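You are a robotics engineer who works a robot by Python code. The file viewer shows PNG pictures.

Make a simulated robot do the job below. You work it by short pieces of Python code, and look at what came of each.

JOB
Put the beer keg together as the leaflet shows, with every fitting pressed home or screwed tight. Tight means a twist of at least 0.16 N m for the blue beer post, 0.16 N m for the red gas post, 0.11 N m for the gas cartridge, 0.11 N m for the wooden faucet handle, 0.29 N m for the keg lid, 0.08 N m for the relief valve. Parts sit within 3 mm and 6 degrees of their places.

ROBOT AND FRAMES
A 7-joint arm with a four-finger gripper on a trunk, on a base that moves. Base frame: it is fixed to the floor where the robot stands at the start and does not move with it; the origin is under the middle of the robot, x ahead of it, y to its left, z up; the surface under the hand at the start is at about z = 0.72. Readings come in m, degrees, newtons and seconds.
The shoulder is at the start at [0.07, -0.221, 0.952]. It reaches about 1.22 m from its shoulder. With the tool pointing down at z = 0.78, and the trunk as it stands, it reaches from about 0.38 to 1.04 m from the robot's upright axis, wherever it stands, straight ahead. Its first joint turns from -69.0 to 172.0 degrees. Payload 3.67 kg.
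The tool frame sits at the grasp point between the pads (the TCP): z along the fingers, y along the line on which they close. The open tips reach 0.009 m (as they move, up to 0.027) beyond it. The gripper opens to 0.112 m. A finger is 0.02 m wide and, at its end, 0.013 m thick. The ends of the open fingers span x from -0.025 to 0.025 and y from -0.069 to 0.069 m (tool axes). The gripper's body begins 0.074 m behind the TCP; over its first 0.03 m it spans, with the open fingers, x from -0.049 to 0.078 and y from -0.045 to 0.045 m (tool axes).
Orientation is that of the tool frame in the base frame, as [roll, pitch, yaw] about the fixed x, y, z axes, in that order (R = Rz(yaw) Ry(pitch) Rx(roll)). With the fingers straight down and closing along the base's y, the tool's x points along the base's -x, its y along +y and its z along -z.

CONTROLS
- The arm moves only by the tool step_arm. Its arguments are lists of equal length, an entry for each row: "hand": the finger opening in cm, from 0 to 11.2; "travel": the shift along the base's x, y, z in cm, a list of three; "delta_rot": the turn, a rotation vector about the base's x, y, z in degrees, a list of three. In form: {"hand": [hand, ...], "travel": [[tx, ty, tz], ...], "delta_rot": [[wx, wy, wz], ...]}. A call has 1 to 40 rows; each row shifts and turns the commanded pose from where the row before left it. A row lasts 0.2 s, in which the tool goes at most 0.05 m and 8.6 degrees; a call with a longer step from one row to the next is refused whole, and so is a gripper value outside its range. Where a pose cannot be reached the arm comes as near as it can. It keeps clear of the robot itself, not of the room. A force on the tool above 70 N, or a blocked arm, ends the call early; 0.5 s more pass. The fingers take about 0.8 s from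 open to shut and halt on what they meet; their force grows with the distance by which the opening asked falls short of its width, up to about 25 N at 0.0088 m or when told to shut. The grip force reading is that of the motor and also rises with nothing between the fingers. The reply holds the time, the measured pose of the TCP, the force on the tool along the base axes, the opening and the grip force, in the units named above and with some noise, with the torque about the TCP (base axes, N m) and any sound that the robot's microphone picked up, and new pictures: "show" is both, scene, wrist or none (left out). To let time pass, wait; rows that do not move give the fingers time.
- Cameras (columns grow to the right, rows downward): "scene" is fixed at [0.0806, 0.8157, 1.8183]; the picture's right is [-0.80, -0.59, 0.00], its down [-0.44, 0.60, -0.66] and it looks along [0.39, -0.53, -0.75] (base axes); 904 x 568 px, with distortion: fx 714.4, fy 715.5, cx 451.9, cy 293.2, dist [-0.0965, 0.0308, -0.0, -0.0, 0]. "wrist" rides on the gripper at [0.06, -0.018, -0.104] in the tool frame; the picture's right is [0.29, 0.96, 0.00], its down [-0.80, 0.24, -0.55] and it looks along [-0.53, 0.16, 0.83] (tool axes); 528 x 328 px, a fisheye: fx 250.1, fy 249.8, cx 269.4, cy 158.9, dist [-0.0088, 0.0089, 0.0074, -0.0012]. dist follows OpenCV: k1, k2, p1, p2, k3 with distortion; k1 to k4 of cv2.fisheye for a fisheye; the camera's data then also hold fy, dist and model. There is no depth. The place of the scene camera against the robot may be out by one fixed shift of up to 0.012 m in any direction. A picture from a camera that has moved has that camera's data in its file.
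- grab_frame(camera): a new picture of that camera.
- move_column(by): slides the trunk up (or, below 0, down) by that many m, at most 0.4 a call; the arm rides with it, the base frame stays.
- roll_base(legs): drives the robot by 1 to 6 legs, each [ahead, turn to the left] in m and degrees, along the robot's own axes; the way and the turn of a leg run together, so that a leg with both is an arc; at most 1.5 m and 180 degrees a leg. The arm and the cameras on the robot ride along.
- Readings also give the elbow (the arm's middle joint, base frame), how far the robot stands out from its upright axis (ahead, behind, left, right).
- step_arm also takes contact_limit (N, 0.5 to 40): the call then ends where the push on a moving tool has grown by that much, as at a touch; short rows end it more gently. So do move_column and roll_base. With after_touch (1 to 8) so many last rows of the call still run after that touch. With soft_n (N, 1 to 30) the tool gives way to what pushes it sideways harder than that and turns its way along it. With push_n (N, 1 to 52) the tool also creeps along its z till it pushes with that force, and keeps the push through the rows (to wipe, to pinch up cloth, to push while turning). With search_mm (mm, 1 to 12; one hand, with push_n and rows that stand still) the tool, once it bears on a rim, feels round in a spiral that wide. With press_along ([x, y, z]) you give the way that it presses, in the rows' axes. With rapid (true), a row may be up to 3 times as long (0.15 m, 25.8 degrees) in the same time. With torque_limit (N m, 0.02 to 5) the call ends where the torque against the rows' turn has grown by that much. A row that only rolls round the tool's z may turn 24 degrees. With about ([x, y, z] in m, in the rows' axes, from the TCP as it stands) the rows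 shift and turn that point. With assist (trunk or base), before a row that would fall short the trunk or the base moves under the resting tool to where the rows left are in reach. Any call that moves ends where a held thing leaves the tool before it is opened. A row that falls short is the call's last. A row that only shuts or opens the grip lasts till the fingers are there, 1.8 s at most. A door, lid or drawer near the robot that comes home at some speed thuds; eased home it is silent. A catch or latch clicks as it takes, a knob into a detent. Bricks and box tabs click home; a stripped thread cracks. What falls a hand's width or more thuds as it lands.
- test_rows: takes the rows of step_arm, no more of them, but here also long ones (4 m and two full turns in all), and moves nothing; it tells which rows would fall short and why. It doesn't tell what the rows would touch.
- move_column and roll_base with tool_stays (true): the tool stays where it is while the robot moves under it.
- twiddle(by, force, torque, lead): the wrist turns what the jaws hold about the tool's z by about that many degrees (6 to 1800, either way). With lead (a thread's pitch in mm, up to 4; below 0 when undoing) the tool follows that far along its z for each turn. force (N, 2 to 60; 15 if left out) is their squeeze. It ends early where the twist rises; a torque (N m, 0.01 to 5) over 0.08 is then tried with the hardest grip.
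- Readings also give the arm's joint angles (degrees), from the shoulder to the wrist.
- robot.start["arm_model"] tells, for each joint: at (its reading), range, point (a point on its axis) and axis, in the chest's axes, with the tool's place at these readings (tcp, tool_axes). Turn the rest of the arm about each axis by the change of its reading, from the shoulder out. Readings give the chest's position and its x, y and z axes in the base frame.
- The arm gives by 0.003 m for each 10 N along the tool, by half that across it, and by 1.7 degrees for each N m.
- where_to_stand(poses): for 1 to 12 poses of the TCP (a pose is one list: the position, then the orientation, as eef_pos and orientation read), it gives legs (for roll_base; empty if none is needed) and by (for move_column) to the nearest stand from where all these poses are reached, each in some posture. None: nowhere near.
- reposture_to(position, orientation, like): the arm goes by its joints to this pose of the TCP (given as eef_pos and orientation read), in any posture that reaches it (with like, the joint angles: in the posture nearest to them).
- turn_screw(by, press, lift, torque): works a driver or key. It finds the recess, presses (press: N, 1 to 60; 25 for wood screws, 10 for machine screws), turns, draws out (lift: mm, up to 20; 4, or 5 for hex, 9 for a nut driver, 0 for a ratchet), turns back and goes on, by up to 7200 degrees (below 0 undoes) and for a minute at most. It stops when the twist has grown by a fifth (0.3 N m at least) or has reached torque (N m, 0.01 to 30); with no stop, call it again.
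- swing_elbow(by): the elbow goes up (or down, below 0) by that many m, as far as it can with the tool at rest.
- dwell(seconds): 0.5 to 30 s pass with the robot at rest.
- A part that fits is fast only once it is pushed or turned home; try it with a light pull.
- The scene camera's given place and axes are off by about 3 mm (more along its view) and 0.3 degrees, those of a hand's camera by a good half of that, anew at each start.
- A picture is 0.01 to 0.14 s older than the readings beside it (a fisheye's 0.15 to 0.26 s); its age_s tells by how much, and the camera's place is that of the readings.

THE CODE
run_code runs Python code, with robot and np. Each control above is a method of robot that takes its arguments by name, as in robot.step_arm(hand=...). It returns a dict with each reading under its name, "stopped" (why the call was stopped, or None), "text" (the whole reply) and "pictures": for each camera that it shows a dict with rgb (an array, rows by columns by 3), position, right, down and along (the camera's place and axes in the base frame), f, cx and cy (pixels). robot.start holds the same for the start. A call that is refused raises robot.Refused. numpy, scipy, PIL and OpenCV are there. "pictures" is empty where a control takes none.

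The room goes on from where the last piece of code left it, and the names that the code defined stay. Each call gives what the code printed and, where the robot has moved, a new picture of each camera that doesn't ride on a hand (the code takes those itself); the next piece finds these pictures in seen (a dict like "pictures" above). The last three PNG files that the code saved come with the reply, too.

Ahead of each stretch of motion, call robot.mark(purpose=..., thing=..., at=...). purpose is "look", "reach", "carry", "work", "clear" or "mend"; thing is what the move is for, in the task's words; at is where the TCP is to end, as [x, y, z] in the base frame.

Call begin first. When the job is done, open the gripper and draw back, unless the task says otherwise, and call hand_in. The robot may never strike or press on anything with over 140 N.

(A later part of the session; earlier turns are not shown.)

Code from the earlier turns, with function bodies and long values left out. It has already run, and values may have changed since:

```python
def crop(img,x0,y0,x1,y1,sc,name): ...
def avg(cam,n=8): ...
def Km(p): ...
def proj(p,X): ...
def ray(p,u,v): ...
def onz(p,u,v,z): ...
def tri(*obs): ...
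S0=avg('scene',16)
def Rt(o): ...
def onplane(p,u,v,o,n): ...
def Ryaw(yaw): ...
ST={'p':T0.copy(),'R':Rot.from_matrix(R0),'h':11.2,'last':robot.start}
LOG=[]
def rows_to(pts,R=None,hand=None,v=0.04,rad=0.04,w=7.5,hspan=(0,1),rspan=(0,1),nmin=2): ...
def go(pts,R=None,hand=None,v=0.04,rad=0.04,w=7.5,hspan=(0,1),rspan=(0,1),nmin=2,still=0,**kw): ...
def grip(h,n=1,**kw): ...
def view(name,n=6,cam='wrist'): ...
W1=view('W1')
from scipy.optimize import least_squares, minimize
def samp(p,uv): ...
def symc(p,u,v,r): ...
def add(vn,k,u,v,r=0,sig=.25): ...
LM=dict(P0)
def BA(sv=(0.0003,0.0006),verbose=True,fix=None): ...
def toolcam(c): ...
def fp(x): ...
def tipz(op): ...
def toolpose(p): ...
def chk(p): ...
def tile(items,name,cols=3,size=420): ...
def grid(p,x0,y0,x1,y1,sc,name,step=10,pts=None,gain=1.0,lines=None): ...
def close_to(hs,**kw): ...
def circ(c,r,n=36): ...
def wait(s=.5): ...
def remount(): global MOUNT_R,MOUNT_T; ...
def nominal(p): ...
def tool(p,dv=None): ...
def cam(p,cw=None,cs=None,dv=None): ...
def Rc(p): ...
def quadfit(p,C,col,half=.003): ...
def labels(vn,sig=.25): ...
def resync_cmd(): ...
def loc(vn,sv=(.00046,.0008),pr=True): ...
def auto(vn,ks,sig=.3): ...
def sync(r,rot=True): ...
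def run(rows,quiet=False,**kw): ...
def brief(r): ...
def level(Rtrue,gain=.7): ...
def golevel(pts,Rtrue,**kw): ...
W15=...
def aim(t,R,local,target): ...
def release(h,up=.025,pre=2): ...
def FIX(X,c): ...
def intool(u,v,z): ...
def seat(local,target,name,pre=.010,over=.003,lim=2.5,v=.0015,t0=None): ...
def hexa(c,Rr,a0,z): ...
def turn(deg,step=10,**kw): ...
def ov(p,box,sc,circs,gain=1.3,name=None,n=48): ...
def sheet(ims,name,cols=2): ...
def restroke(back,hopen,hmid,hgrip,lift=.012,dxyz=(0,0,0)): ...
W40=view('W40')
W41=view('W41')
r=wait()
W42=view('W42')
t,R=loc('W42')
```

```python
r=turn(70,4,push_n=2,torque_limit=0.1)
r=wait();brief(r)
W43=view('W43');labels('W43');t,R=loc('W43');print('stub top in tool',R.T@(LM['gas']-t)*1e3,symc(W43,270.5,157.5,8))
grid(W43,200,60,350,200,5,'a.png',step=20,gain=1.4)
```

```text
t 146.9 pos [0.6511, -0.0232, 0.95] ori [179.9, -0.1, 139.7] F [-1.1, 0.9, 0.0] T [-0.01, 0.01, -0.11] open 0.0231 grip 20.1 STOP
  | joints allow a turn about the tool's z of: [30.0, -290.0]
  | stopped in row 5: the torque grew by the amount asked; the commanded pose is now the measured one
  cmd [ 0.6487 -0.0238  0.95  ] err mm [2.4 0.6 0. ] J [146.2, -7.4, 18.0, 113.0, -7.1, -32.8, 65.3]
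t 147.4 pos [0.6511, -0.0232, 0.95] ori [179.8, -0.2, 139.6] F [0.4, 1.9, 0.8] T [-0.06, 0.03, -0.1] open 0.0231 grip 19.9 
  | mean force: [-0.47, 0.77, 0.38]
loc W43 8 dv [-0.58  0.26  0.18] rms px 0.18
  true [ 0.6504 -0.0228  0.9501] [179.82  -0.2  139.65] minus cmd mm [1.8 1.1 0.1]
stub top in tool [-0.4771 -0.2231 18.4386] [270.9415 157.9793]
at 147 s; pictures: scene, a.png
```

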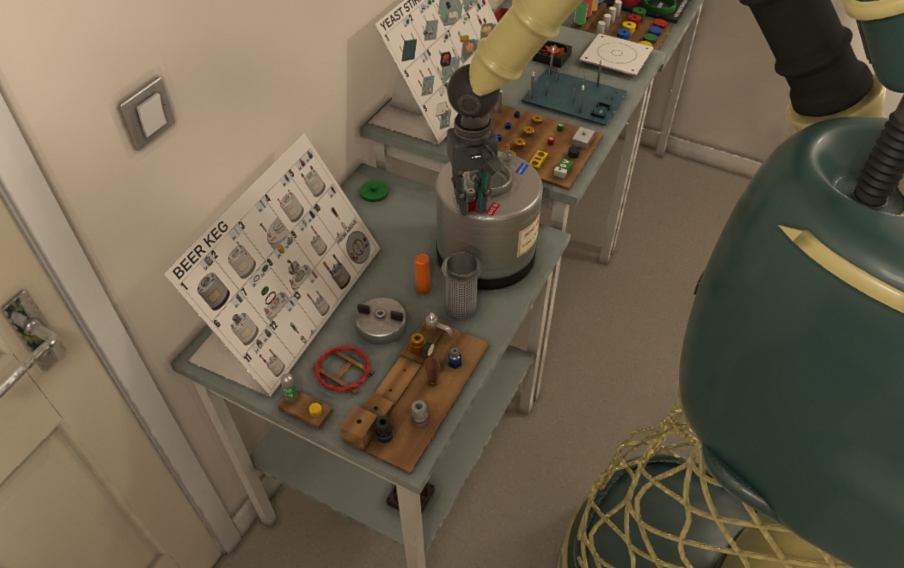

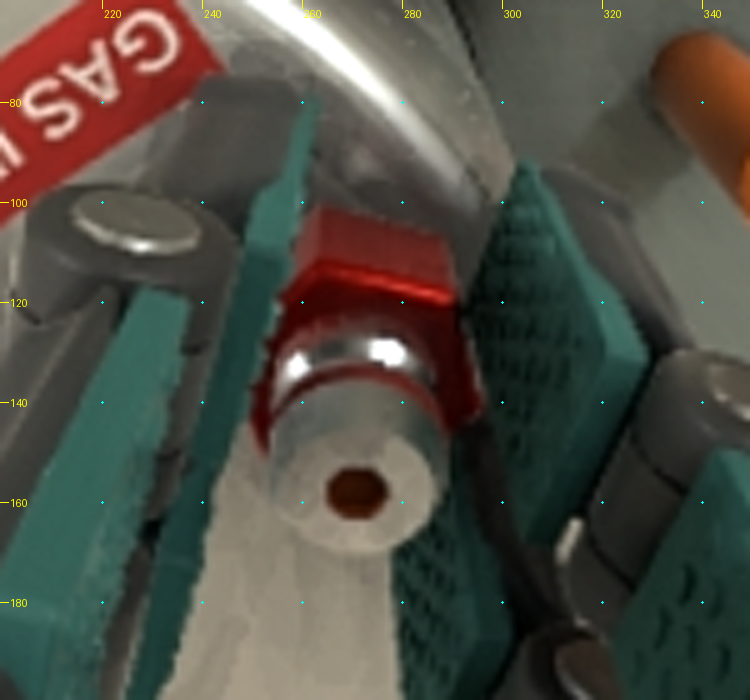

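```python
print(LOG[-1][:600])
def nudge(a):
    r=run(dict(hand=[ST['h']]*2,travel=[[0,0,0]]*2,delta_rot=[[0,0,-a],[0,0,0]]),quiet=True)
    print('yaw',r['orientation'][2],'T',r['torque'],'F',r['wrist_force'],'open',r['opening'],r['stopped'] or '',[l for l in r['text'].split('\n') if 'sound' in l or 'heard' in l]);return r
for i in range(3):
    r=nudge(1.0)
    if abs(r['torque'][2])>0.2: break
```

```text
time: 146.9
eef_pos: [0.6511, -0.0232, 0.95]
orientation: [179.9, -0.1, 139.7]
wrist_force: [-1.1, 0.9, 0.0]
torque: [-0.01, 0.01, -0.11]
opening: 0.0231
grip_force: 20.1
joint angles: [146.2, -7.4, 18.0, 113.0, -7.1, -32.8, 65.3]
elbow: [0.3826, -0.1427, 1.5541]
joints allow a turn about the tool's z of: [30.0, -290.0]
trunk travel left (down, up): [-0.595, 0.245]
robot x, y, heading: [0.0034, -0.0005, 0.1]
stands out: [0.719, 0.28, 0.3, 0.3]
chest position: [-0.0004, 0.0004, 1.1472]
chest axes: [[1.0, 0.0, -0.0001], [0.0, 1.0, 0.0], [0.0001, 0.0, 1.0]]
stopped in row 5: the torque grew by th
yaw 139.2 T [-0.02, -0.04, 0.12] F [-0.5, 0.0, 0.3] open 0.0231  []
yaw 138.0 T [-0.04, 0.0, 0.11] F [-0.4, 0.4, 1.0] open 0.0231  []
yaw 137.2 T [0.03, 0.0, 0.15] F [-0.8, 0.8, 0.8] open 0.0231  []
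at 149 s; pictures: scene
```

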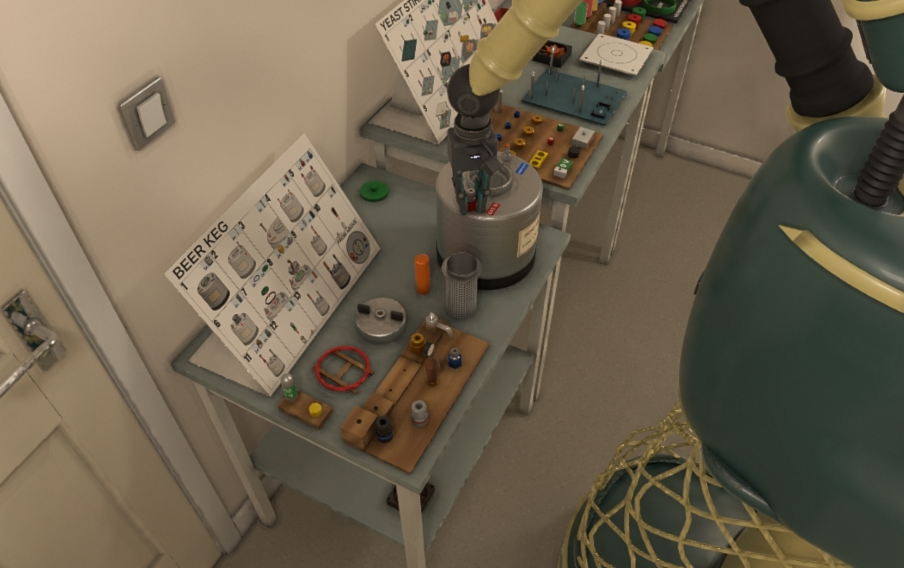

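```python
def nudge(a,step=2.0):
    n=max(1,int(np.ceil(a/step)))
    r=run(dict(hand=[ST['h']]*(n+1),travel=[[0,0,0]]*(n+1),delta_rot=[[0,0,-a/n]]*n+[[0,0,0]]),quiet=True)
    tz=[r['torque'][2]]
    print('yaw',r['orientation'][2],'T',r['torque'],'F',r['wrist_force'],'open',r['opening'],r['stopped'] or '',[l for l in r['text'].split('\n') if 'sound' in l or 'heard' in l]);return r
r=nudge(5)
if r['torque'][2]<0.21: r=nudge(3)
if r['torque'][2]<0.21: r=nudge(3)
W44=view('W44');grid(W44,200,60,350,200,5,'a.png',step=20,gain=1.4)
```

```text
yaw 132.2 T [-0.02, -0.01, 0.24] F [-0.9, 0.7, 0.7] open 0.0231  []
at 150 s; pictures: scene, a.png
```

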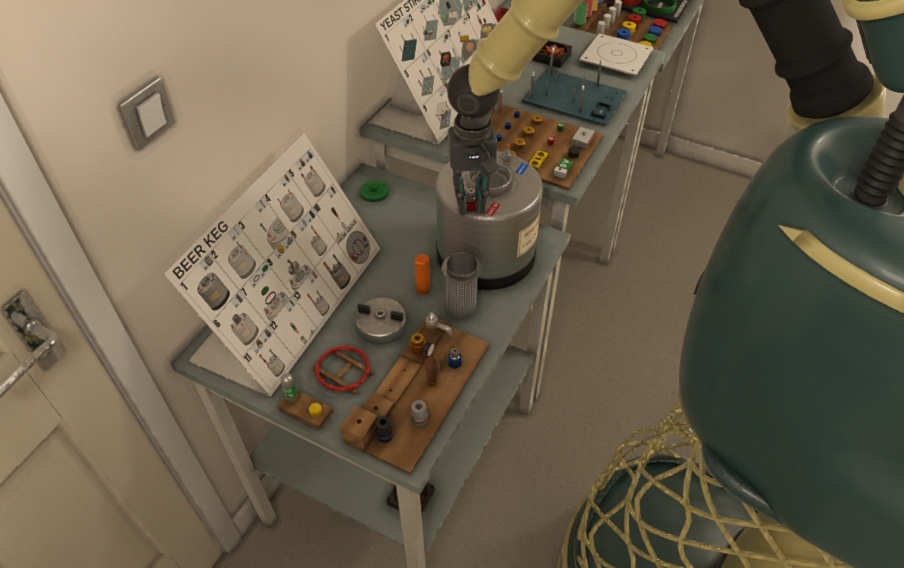

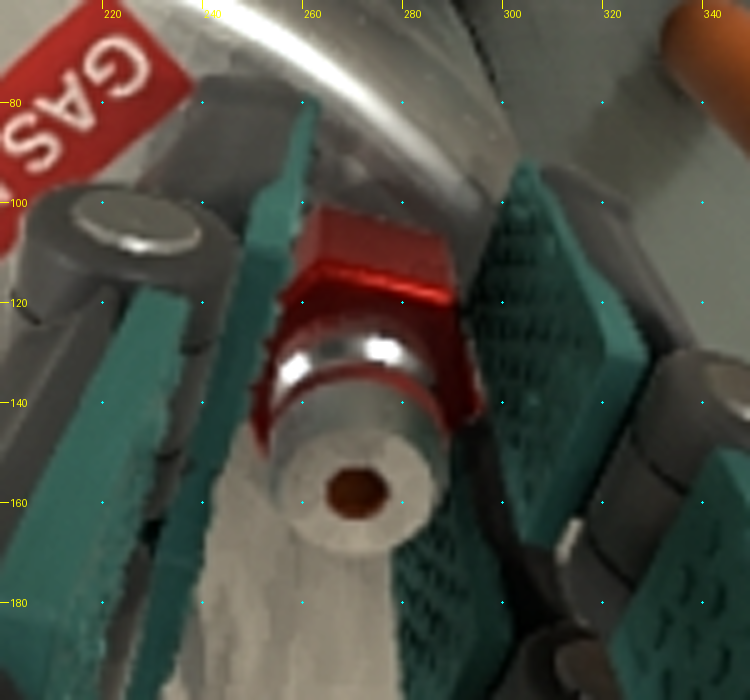

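```python
robot.mark(purpose='clear',thing='red gas post',at=list(ST['p']+[0,0,.05]))
release(2.9,up=.05,pre=1)
W45=view('W45');labels('W45');t,R=loc('W45')
LM['redtop']=LM['gas']*[1,1,0]+[0,0,.9572]
robot.mark(purpose='reach',thing='blue beer post',at=list(LM['blue']+[0,0,-.006]))
tg=LM['blue']+[-.0015,-.001,.06]
def addstill(rows,n):
    for i in range(n): rows['hand'].append(rows['hand'][-1]);rows['travel'].append([0,0,0]);rows['delta_rot'].append([0,0,0])
    return rows
def yawnow(): return ST['R'].as_euler('xyz',degrees=True)[2]%360
print(yawnow())
rows=rows_to([ST['p']+[-.005,0.01,.02],[0.56,0.15,1.0],tg+[0,0,.07],tg],R=[0,0,339-yawnow()],hand=4.0,v=.045,rad=[.015,.08,.05],w=8.5,rspan=(0.0,.97))
run(addstill(rows,2))
W46=view('W46');auto('W46',dict(blue=.005,grey=.008,reg=.007));t,R=loc('W46');print(ST['last']['elbow'])
q=cam(W46)
sheet([grid(W45,230,80,310,160,8,None,gain=1.4,pts=proj(cam(W45),[LM['redtop']])),grid(W46,235,65,315,145,8,None,gain=1.6,pts=np.r_[proj(q,hexa(LM['blue'],.014,9,.744)),proj(q,LM['blue'])])],'a.png')
grid(W46,0,0,528,328,2.5,'b.png',step=20,gain=1.4)
```

```text
t 151.7 pos [0.6487, -0.0233, 1.0008] ori [179.8, -0.2, 131.7] F [-0.4, 0.5, -0.2] T [0.0, 0.01, -0.02] open 0.0291 grip 0.1 
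  | joints allow a turn about the tool's z of: [30.0, -290.0]
  cmd [ 0.6487 -0.0238  1.0003] err mm [0.  0.5 0.5] J [151.0, -7.8, 17.6, 112.4, -2.8, -37.6, 69.6]
loc W45 8 dv [ 0.8   0.45 -1.19] rms px 0.11
  true [ 0.6506 -0.0223  0.9989] [179.8   -0.24 131.71] minus cmd mm [ 2.   1.6 -1.4]
131.7
t 157.7 pos [0.5415, 0.1743, 0.8245] ori [179.7, -0.2, -21.0] F [0.6, -0.2, 0.0] T [0.03, -0.02, 0.0] open 0.0394 grip 0.0 
  | mean force: [-0.3, 0.15, 0.03]
  | joints allow a turn about the tool's z of: [120.0, -110.0]
  cmd [0.5401 0.1736 0.8254] err mm [ 1.4  0.7 -0.9] J [119.2, -2.3, 50.4, 111.4, -69.6, -45.1, -64.6]
loc W46 2 dv [-0.2  -0.51 -0.1 ] rms px 0.15
  true [0.5416 0.1737 0.8255] [179.71  -0.14 -20.99] minus cmd mm [1.5 0.1 0. ]
[0.5342, -0.1733, 1.3806]
at 158 s; pictures: scene, a.png, b.png
```

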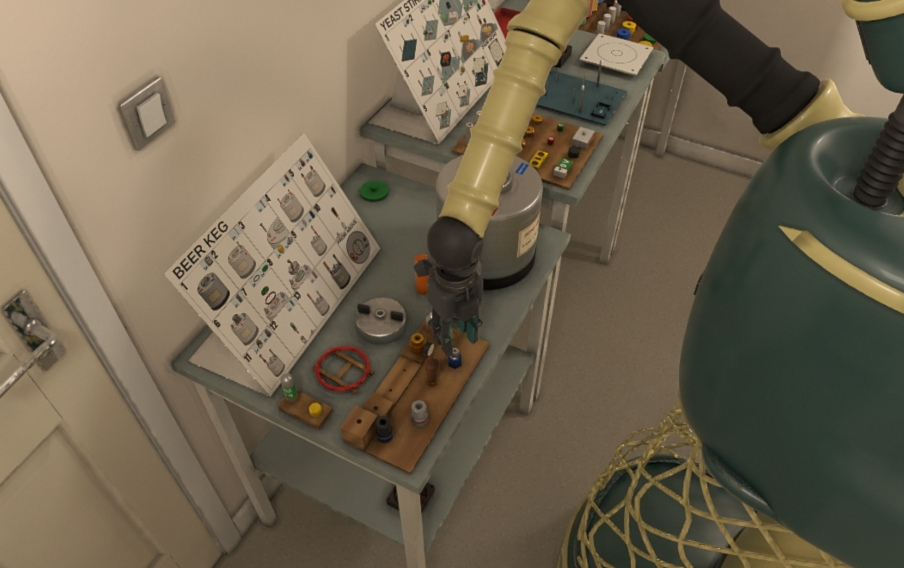

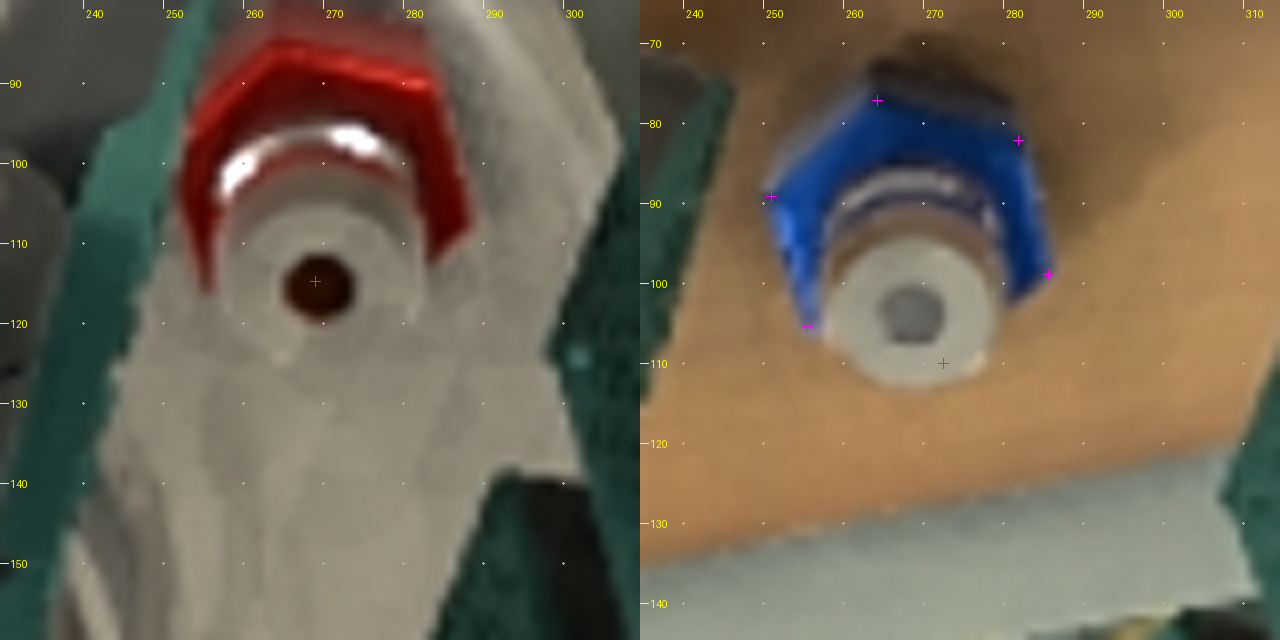

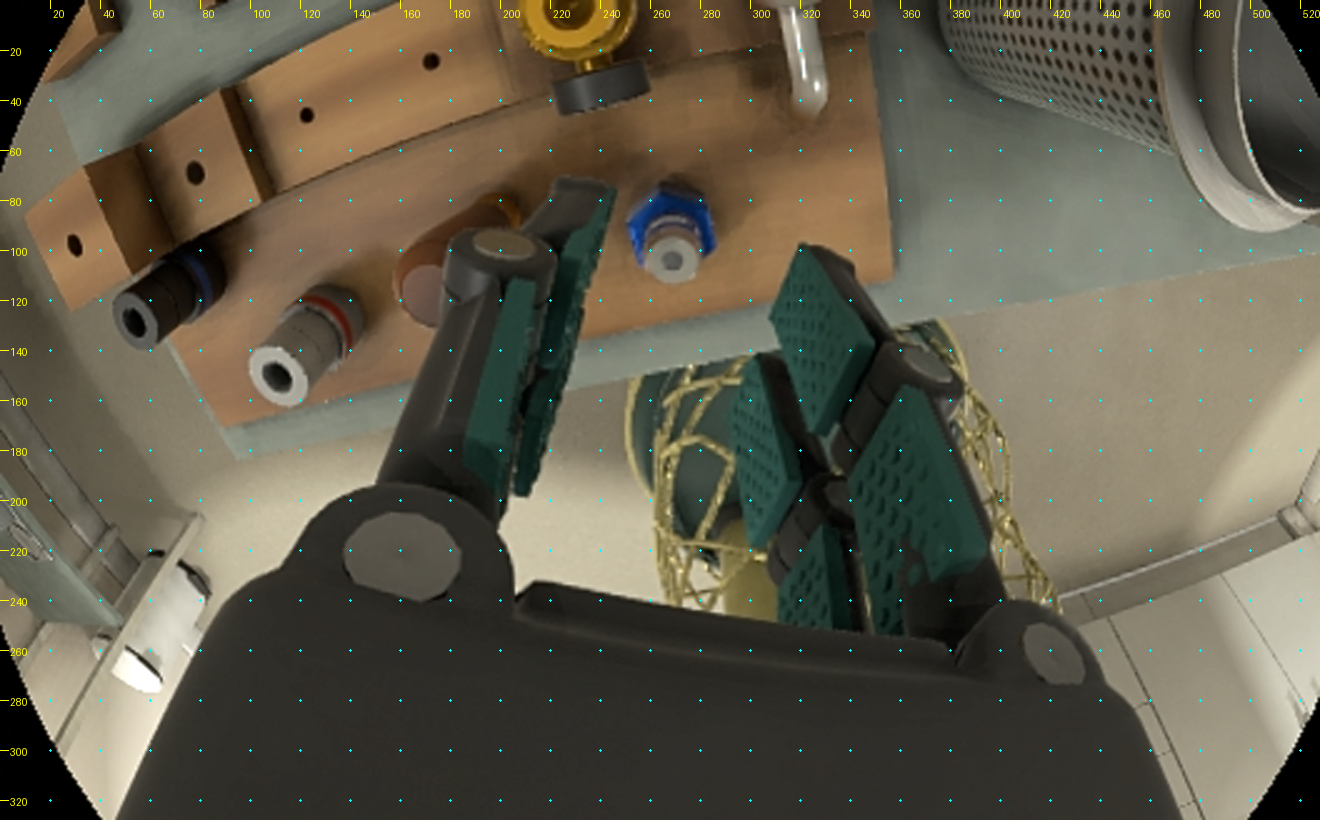

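```python
d=aim(t,R,[0,0,-.0064],LM['blue']);golevel(ST['p']+d,R,hand=3.6,v=.02)
r=close_to([2.8,2.2,1.4])
W47=view('W47');auto('W47',dict(grey=.008,black=.008));t,R=loc('W47');c=symc(W47,270.5,156,8);print('post top in tool',R.T@(LM['blue']-t)*1e3,c,intool(*c,-.006))
if 0.020<r['opening']<0.026:
    robot.mark(purpose='carry',thing='blue beer post',at=list(LM['beer']+[0,0,.024]))
    p0=ST['p'].copy();tg=LM['beer']*[1,1,0]+[-.0015,-.001,1.04]
    go([p0+[0,0,.13],[0.57,0.09,1.04],tg+[0,0,.01],tg],v=.045,rad=[.05,.08,.01],still=2)
    W48=view('W48');print(labels('W48'));t,R=loc('W48');print(ST['last']['elbow'])
    q=cam(W48)
    grid(W48,0,0,528,328,2.5,'a.png',step=20,gain=1.3,pts=proj(q,[LM[k] for k in('redtop','beerpop','B0','B1','B2','B3','G0','G1','G2','G3')]))
    tile([(W48,272,95,25,1.5,proj(q,[LM['beerpop']])),(W48,272,140,40,1.5,None)],'b.png',2,size=640)
```

```text
t 159.5 pos [0.5424, 0.1768, 0.7595] ori [-179.9, -0.1, -21.0] F [-0.1, 0.3, -0.4] T [-0.01, -0.04, -0.01] open 0.0363 grip 0.0 
  | joints allow a turn about the tool's z of: [120.0, -110.0]
  cmd [0.5402 0.1745 0.759 ] err mm [2.2 2.3 0.5] J [114.6, -5.4, 46.1, 109.4, -75.0, -40.6, -61.1]
t 160.9 pos [0.5429, 0.1766, 0.7596] ori [-179.9, 0.0, -21.0] F [-0.2, -0.1, 0.3] T [0.0, 0.0, 0.02] open 0.0232 grip 22.8 
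  | mean force: [0.02, -0.05, 0.28]
  | joints allow a turn about the tool's z of: [120.0, -110.0]
  cmd [0.5402 0.1745 0.759 ] err mm [2.7 2.1 0.6] J [114.5, -5.3, 46.2, 109.3, -74.8, -40.7, -61.3]
loc W47 2 dv [-0.78 -0.64 -0.69] rms px 0.17
  true [0.5426 0.1755 0.759 ] [-179.94   -0.01  -21.02] minus cmd mm [2.5 1.  0. ]
post top in tool [-0.6067  1.1613 -6.4047] [270.9057 156.5765] [-0.0008  0.0002 -0.006 ]
t 164.8 pos [0.6753, -0.1846, 1.0399] ori [-179.9, 0.0, -21.0] F [0.2, 0.6, -1.1] T [-0.01, 0.0, 0.02] open 0.0232 grip 22.3 
  | mean force: [0.01, -0.3, -0.85]
  | joints allow a turn about the tool's z of: [330.0, -70.0]
  cmd [ 0.6741 -0.1863  1.04  ] err mm [ 1.2  1.7 -0.1] J [132.7, 41.0, 48.4, 112.5, -63.9, -70.1, -103.8]
4
loc W48 4 dv [-0.24 -1.07 -0.24] rms px 0.16
  true [ 0.676  -0.1862  1.0393] [-179.91    0.02  -21.04] minus cmd mm [ 1.9  0.1 -0.7]
[0.3869, -0.5423, 1.411]
at 165 s; pictures: scene, a.png, b.png
```

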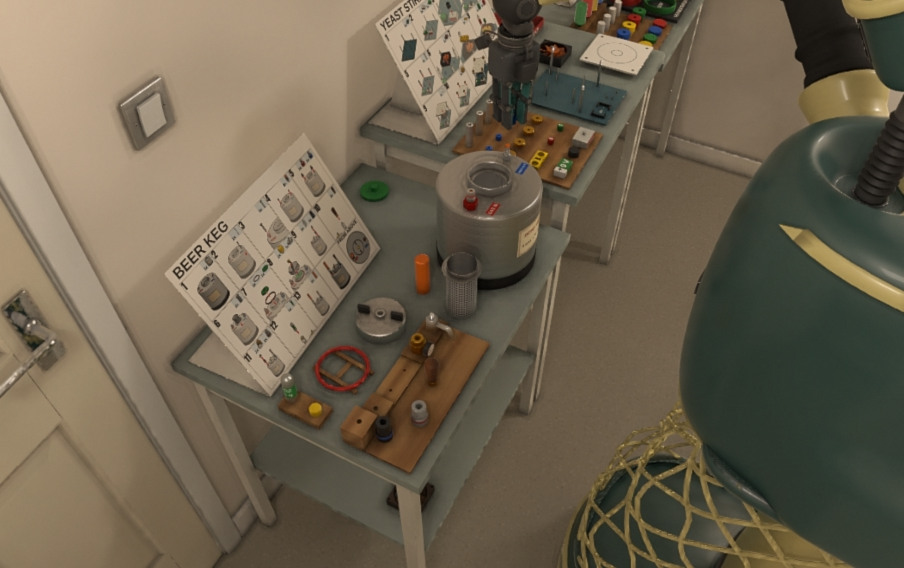

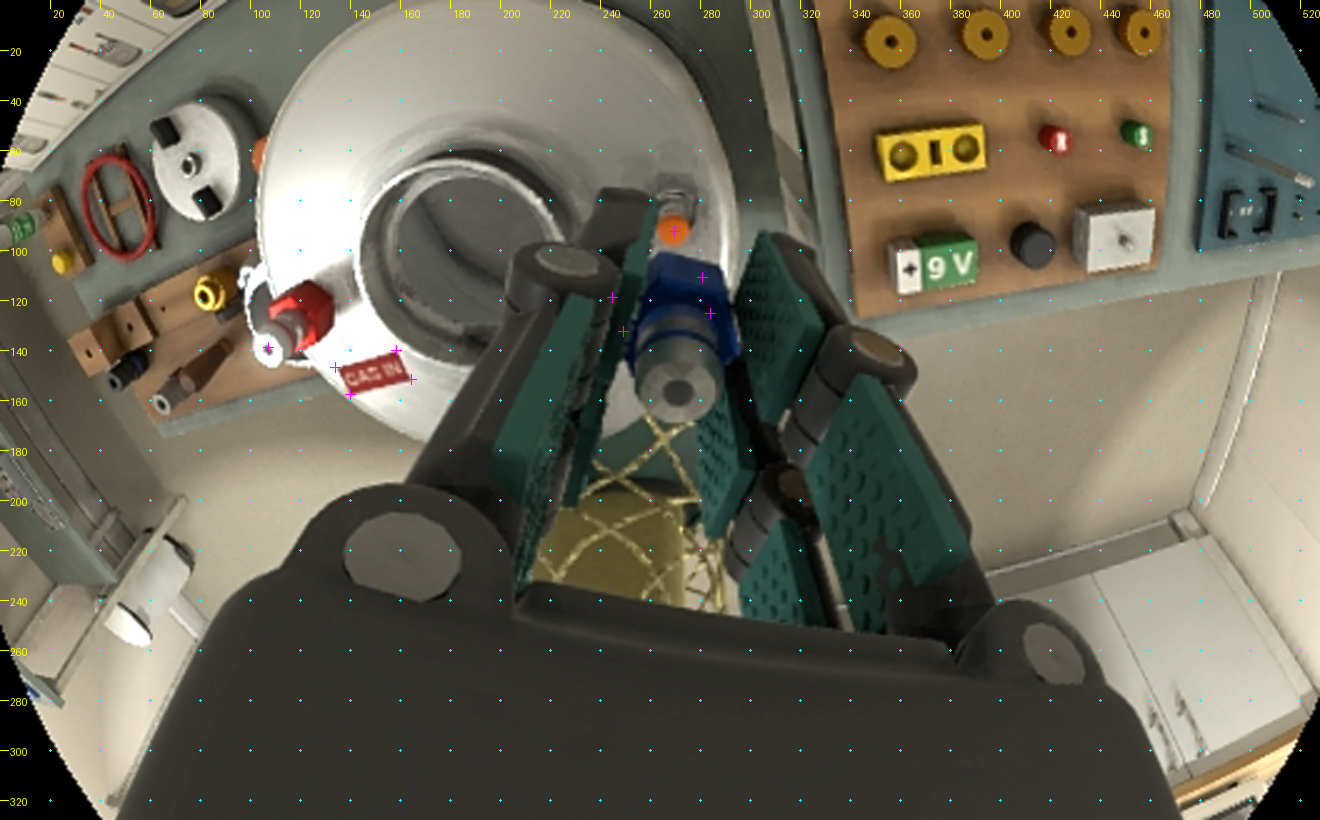

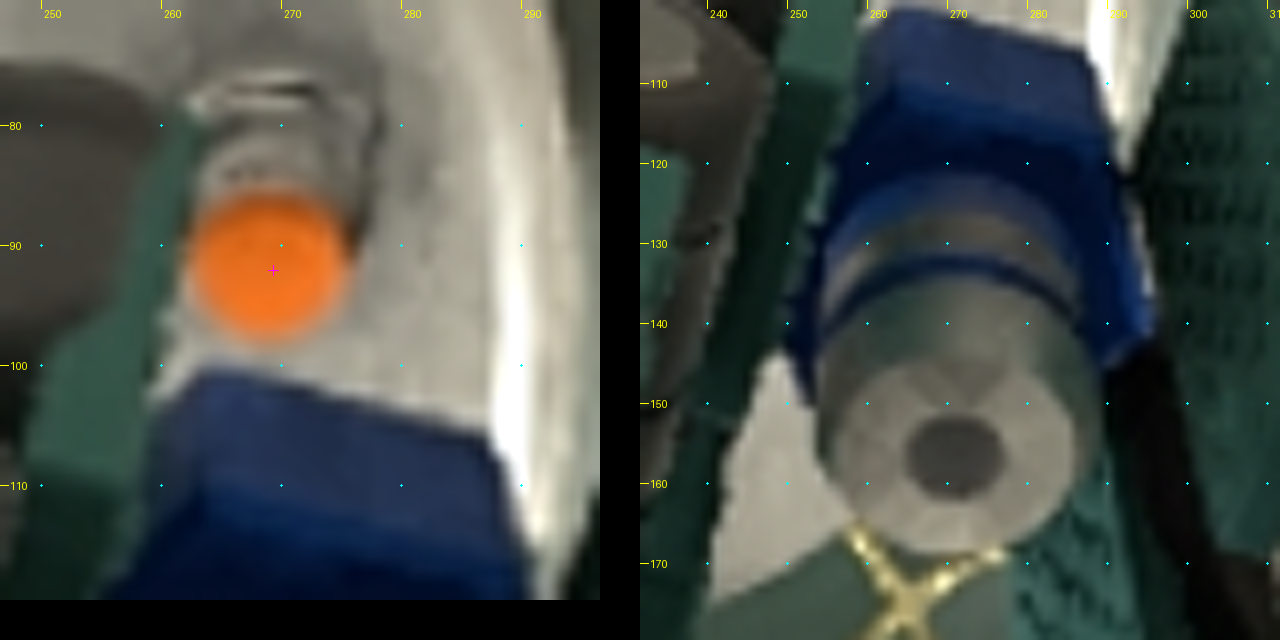

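```python
add('W48','beerpop',268.8,92.0,sig=.4);t,R=loc('W48')
LOCP=np.array([-.0004,0,.0323])
d=aim(t,R,LOCP,LM['beer']+[0,0,.007]);p0=ST['p']+[d[0],d[1],0]
go([p0+[0,0,-.02],p0+[0,0,d[2]]],v=.012,rad=.01,still=1)
W49=view('W49');labels('W49');t,R=loc('W49')
d=aim(t,R,LOCP,LM['beer']);print('offset',d*1e3);p0=ST['p']+[d[0],d[1],0]
r=go([p0+[0,0,-.0005],p0+[0,0,d[2]-.012]],v=.002,rad=.0005,contact_limit=3)
W50=view('W50');labels('W50');t,R=loc('W50');print('stub top in tool',R.T@(LM['beer']-t)*1e3)
tile([(W50,272,120,55,1.5,None)],'b.png',1,size=700)
```

```text
loc W48 5 dv [-0.2  -1.26 -0.08] rms px 0.16
  true [ 0.676  -0.1864  1.0394] [-179.91    0.02  -21.05] minus cmd mm [ 1.9 -0.1 -0.6]
t 166.9 pos [0.6755, -0.1847, 0.971] ori [-179.9, 0.0, -21.0] F [0.2, 0.3, 0.4] T [0.0, 0.04, 0.03] open 0.0232 grip 22.8 
  | joints allow a turn about the tool's z of: [350.0, -70.0]
  cmd [ 0.6741 -0.1853  0.9715] err mm [ 1.4  0.6 -0.5] J [128.7, 40.0, 45.7, 113.8, -68.3, -64.5, -101.6]
loc W49 4 dv [-0.29 -0.26  0.11] rms px 0.17
  true [ 0.676  -0.185   0.9708] [-179.9    -0.04  -21.07] minus cmd mm [ 1.9  0.4 -0.7]
offset [-0.0437 -0.4805 -6.8533]
t 168.8 pos [0.6757, -0.1852, 0.965] ori [-179.8, 0.1, -20.9] F [-1.5, 0.6, 0.4] T [0.05, 0.04, 0.01] open 0.0232 grip 23.1 STOP
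  | joints allow a turn about the tool's z of: [340.0, -70.0]
  | stopped in row 7: the force on the tool changed by as much as was asked; the commanded pose now lies on the row's line, as far along as the tool got
  cmd [ 0.674  -0.1858  0.965 ] err mm [1.7 0.6 0. ] J [128.3, 40.0, 45.3, 113.8, -68.6, -64.0, -101.7]
loc W50 4 dv [-0.   -0.25 -0.28] rms px 0.12
  true [ 0.6765 -0.1855  0.9645] [-179.82    0.1   -20.93] minus cmd mm [ 2.5  0.3 -0.5]
stub top in tool [-0.86    0.1629 32.804 ]
at 169 s; pictures: scene, b.png
```

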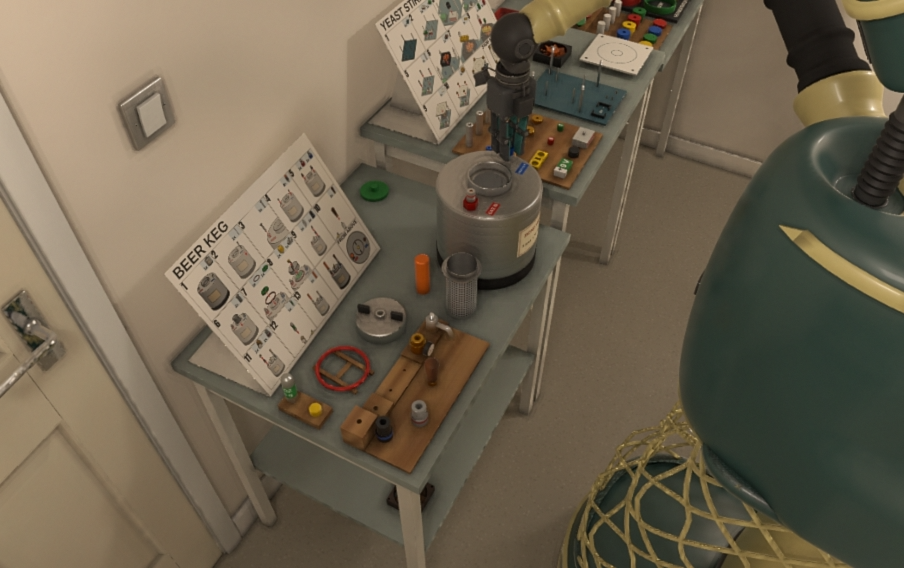

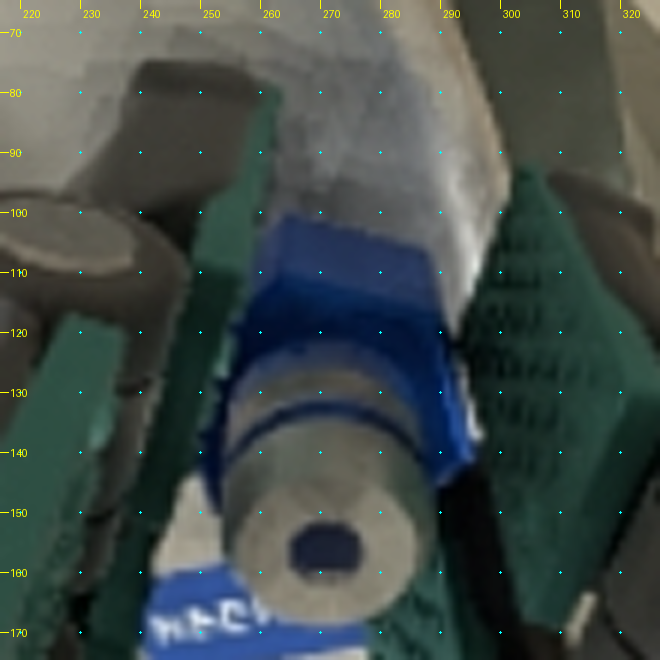

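```python
d=aim(t,R,[0,0,.0323],LM['beer']);print('offset',d*1e3);p0=ST['p']+[d[0],d[1],0]
r=go([p0+[0,0,0],p0+[0,0,-.013]],v=.002,rad=.0005,contact_limit=4)
W51=view('W51');labels('W51');t,R=loc('W51');print('stub top in tool',R.T@(LM['beer']-t)*1e3)
```

```text
offset [-0.8617  0.1569 -0.5031]
t 170.9 pos [0.6744, -0.1844, 0.9547] ori [180.0, -0.1, -21.0] F [0.6, -1.8, -2.1] T [-0.07, 0.0, -0.02] open 0.0232 grip 23.0 STOP
  | joints allow a turn about the tool's z of: [340.0, -70.0]
  | stopped in row 8: the force on the tool changed by as much as was asked; the commanded pose now lies on the row's line, as far along as the tool got
  cmd [ 0.6732 -0.1857  0.9547] err mm [ 1.2  1.3 -0. ] J [128.0, 39.7, 44.8, 114.1, -69.3, -63.1, -101.1]
loc W51 2 dv [0.05 0.05 0.04] rms px 0.07
  true [ 0.6754 -0.1852  0.9551] [-179.93   -0.1   -21.02] minus cmd mm [2.2 0.5 0.4]
stub top in tool [ 0.2348  0.0329 23.4671]
at 171 s; pictures: scene
```

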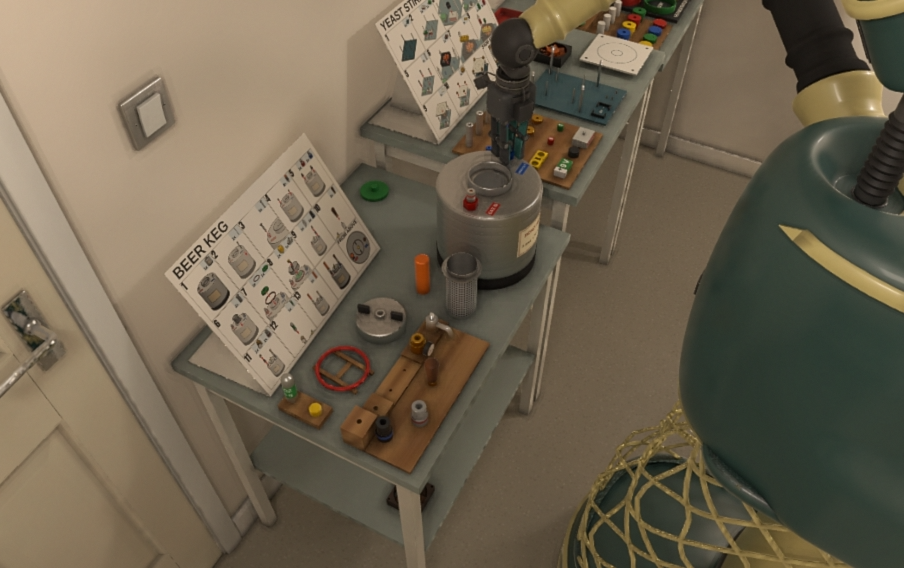

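```python
robot.mark(purpose='work',thing='blue beer post',at=list(LM['beer']+[0,0,.019]))
tot=0
for i in range(3):
    r=turn(290,14,push_n=2,torque_limit=0.1);tot+=290
    if r['stopped'] or abs(((r['orientation'][2]-yawnow())+180)%360-180)>4: print('halt',i,yawnow());break
    r=restroke(300,2.9,3.3,1.4)
    if r['stopped'] or not .020<r['opening']<.025: print('halt regrip',i);break
W52=view('W52');labels('W52');t,R=loc('W52');print(tot,yawnow(),'stub top in tool',R.T@(LM['beer']-t)*1e3,symc(W52,270.5,156.5,8))
tile([(W52,272,120,55,1.5,None)],'b.png',1,size=700)
```

```text
t 175.8 pos [0.6746, -0.185, 0.9544] ori [179.9, -0.1, 48.8] F [1.7, -1.9, 0.7] T [0.0, 0.01, 0.07] open 0.0232 grip 23.2 
  | joints allow a turn about the tool's z of: [20.0, -360.0]
  cmd [ 0.6732 -0.1857  0.9544] err mm [1.4 0.7 0. ] J [146.7, -10.2, -3.2, 114.2, 18.9, -33.7, 118.3]
t 180.6 pos [0.6746, -0.185, 0.954] ori [179.9, 0.1, -10.8] F [0.1, -1.4, 1.2] T [0.01, -0.01, 0.03] open 0.0232 grip 20.5 
  | mean force: [0.5, -0.44, 0.69]
  | joints allow a turn about the tool's z of: [320.0, -60.0]
  cmd [ 0.6732 -0.1857  0.9544] err mm [ 1.4  0.7 -0.4] J [129.8, 37.9, 41.8, 114.0, -67.4, -60.8, -112.4]
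t 185.4 pos [0.6756, -0.1854, 0.9521] ori [180.0, -0.2, 59.2] F [-0.7, -0.2, 1.7] T [0.01, -0.03, -0.02] open 0.0232 grip 20.3 
  | joints allow a turn about the tool's z of: [0.0, -350.0]
  cmd [ 0.6732 -0.1857  0.9521] err mm [2.4 0.3 0. ] J [146.2, -12.9, -5.3, 114.1, 24.8, -34.8, 102.8]
t 190.2 pos [0.6755, -0.1854, 0.9517] ori [-179.9, -0.1, -0.9] F [1.4, 1.2, 0.3] T [0.0, 0.0, 0.0] open 0.0232 grip 20.7 
  | mean force: [0.34, 0.15, 0.09]
  | joints allow a turn about the tool's z of: [310.0, -50.0]
  cmd [ 0.6732 -0.1857  0.9521] err mm [ 2.3  0.3 -0.4] J [130.8, 37.0, 40.0, 114.2, -66.7, -59.1, -122.7]
t 194.9 pos [0.6759, -0.187, 0.9509] ori [179.9, -0.1, 68.8] F [-0.3, -0.7, 1.8] T [-0.04, 0.05, 0.05] open 0.0232 grip 24.8 
  | joints allow a turn about the tool's z of: [0.0, -340.0]
  cmd [ 0.6732 -0.1857  0.9509] err mm [ 2.7 -1.3  0. ] J [146.0, -14.2, -6.2, 114.2, 27.4, -35.1, 91.0]
t 199.7 pos [0.6761, -0.1869, 0.9505] ori [-179.9, 0.2, 9.5] F [-0.1, -1.0, 2.1] T [-0.05, 0.0, 0.0] open 0.0232 grip 20.3 
  | mean force: [-0.16, -0.83, 1.01]
  | joints allow a turn about the tool's z of: [310.0, -40.0]
  cmd [ 0.6732 -0.1857  0.9509] err mm [ 2.9 -1.2 -0.4] J [130.9, 36.6, 39.6, 114.0, -66.1, -58.9, -133.4]
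loc W52 4 dv [ 0.12  0.31 -0.  ] rms px 0.09
  true [ 0.676  -0.1857  0.9509] [-179.92    0.08    9.45] minus cmd mm [ 2.9 -0.   0. ]
870 9.000000000000064 stub top in tool [-0.3123 -0.452  19.2687] [270.8279 158.2108]
at 200 s; pictures: scene, b.png
```

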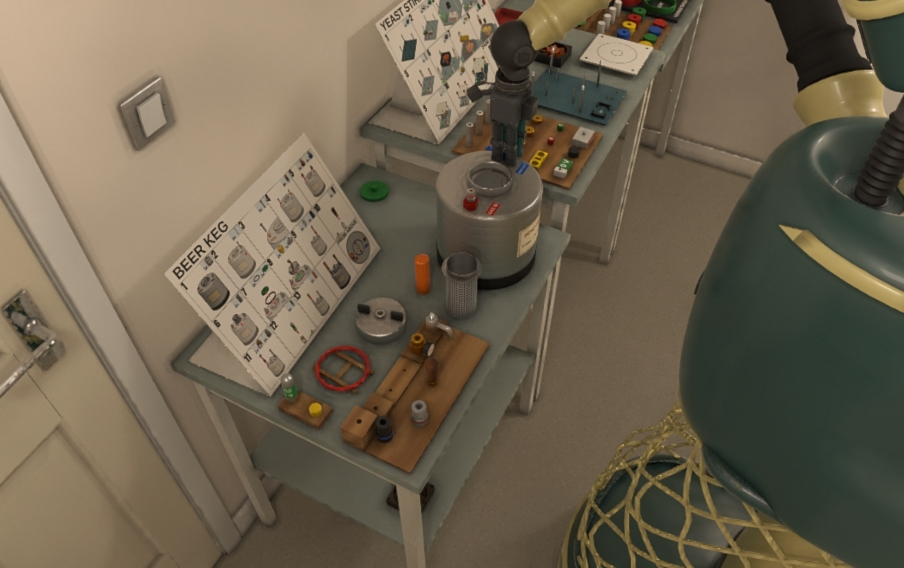

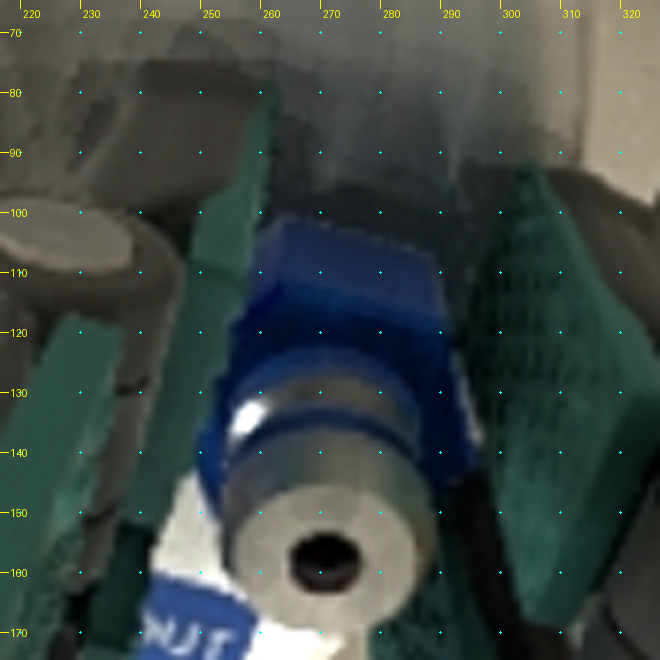

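```python
def turnv(steps,**kw): return run(dict(hand=[ST['h']]*len(steps),travel=[[0,0,0]]*len(steps),delta_rot=[[0,0,-float(x)] for x in steps]),**kw)
r=turnv([5]+[10]*13+[7]+[4]*25,push_n=2,torque_limit=0.1)
if r['stopped']:
    r=nudge(6)
```

```text
t 205.8 pos [0.675, -0.1842, 0.9493] ori [179.9, 0.0, 179.5] F [-1.0, 1.8, -0.9] T [0.0, -0.02, -0.12] open 0.0232 grip 19.6 STOP
  | joints allow a turn about the tool's z of: [100.0, -230.0]
  | stopped in row 28: the torque grew by the amount asked; the commanded pose is now the measured one
  cmd [ 0.6732 -0.1857  0.9493] err mm [1.8 1.5 0. ] J [145.6, 4.5, 7.6, 114.1, -14.7, -33.0, 16.7]
yaw 174.2 T [0.01, 0.0, 0.15] F [0.0, 1.4, 0.4] open 0.0232  []
at 207 s; pictures: scene
```

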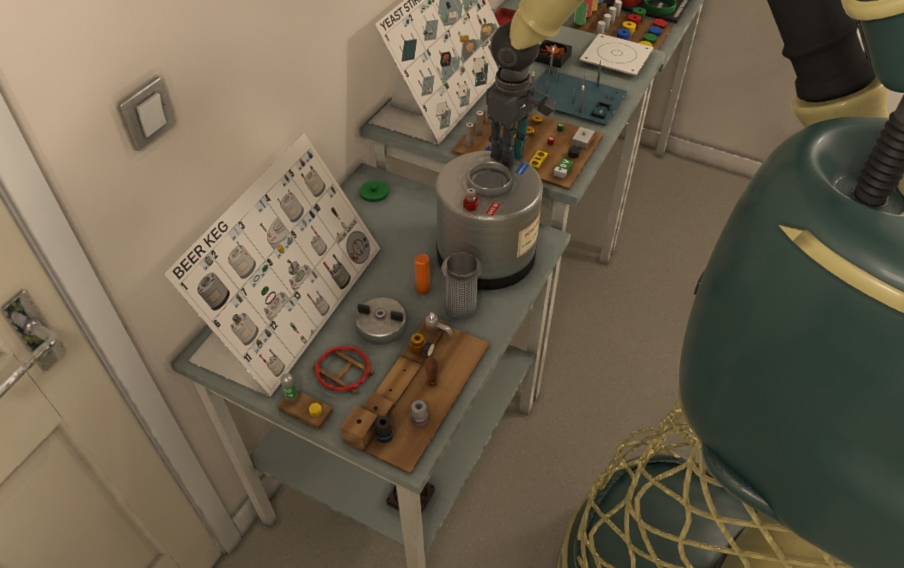

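```python
r=nudge(5)
tz=[r['torque'][2]]
for i in range(2): tz.append(wait()['torque'][2])
print(tz)
if np.mean(tz)<0.2: r=nudge(3)
```

```text
yaw 169.1 T [0.01, 0.0, 0.22] F [-0.6, 0.9, 1.2] open 0.0232  []
[0.22, 0.2, 0.2]
at 209 s; pictures: scene
```

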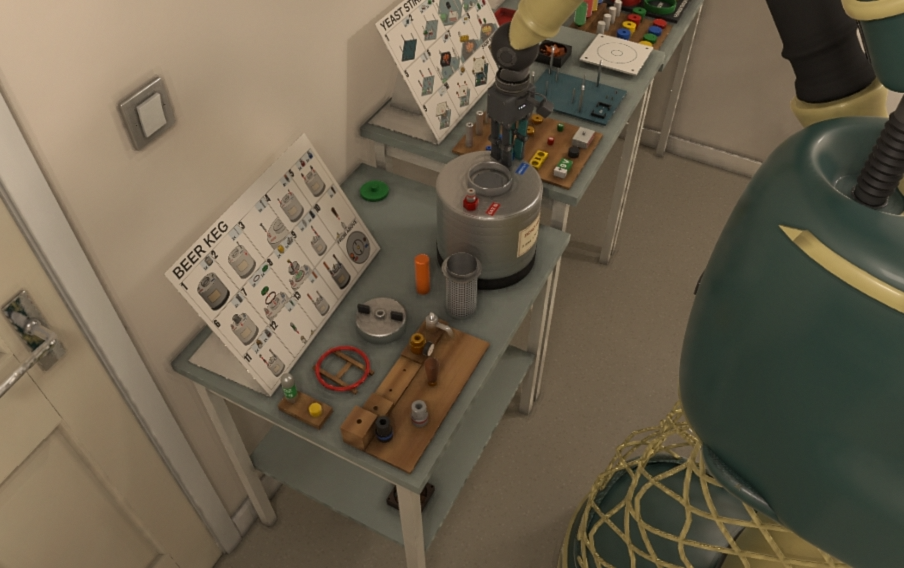

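```python
robot.mark(purpose='clear',thing='blue beer post',at=list(ST['p']+[0,0,.055]))
release(2.9,up=.055,pre=1)
W53=view('W53');labels('W53');t,R=loc('W53')
def fitcirc(obs,c0,r0):
    def f(x):
        o=[]
        for p,pts in obs:
            q=cam(p);C=proj(q,circ(x[:3],x[3],720))
            for u,v in pts:
                X=onz(q,u,v,x[2]);rr=np.hypot(*(X-x[:3])[:2]);Y=x[:3]+(X-x[:3])*x[3]/rr
                o.append(np.sign(rr-x[3])*np.min(np.linalg.norm(C-[u,v],axis=1)) if abs(rr-x[3])>.002 else np.sign(rr-x[3])*np.linalg.norm(proj(q,Y)[0]-[u,v]))
        return np.array(o)
    s=least_squares(f,np.r_[c0,r0],x_scale=1e-3,diff_step=1e-5);return s.x,np.round(s.fun,1)
BC=np.array([0.6155,0.0543]);cs=[(BC,.846,.030),(BC,.834,.037),(BC,.718,.030)]
sheet([ov(S0,(425,243,500,323),8,cs),ov(W15,(295,25,385,110),7.5,cs),ov(W1,(105,0,200,80),7,cs),ov(W46,(370,0,528,110),4.5,cs)],'a.png')
```

```text
t 210.5 pos [0.6754, -0.1857, 1.0049] ori [179.9, -0.1, 168.6] F [-0.3, -1.0, -0.4] T [-0.01, 0.01, 0.01] open 0.0289 grip 0.1 
  | joints allow a turn about the tool's z of: [80.0, -240.0]
  cmd [ 0.6732 -0.1857  1.0046] err mm [ 2.2 -0.   0.3] J [150.8, 3.0, 6.5, 113.5, -9.3, -38.0, 23.0]
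loc W53 8 dv [-0.42 -0.26 -1.58] rms px 0.18
  true [ 0.6752 -0.1854  1.0036] [179.88  -0.01 168.65] minus cmd mm [ 2.   0.2 -1. ]
at 210 s; pictures: scene, a.png
```

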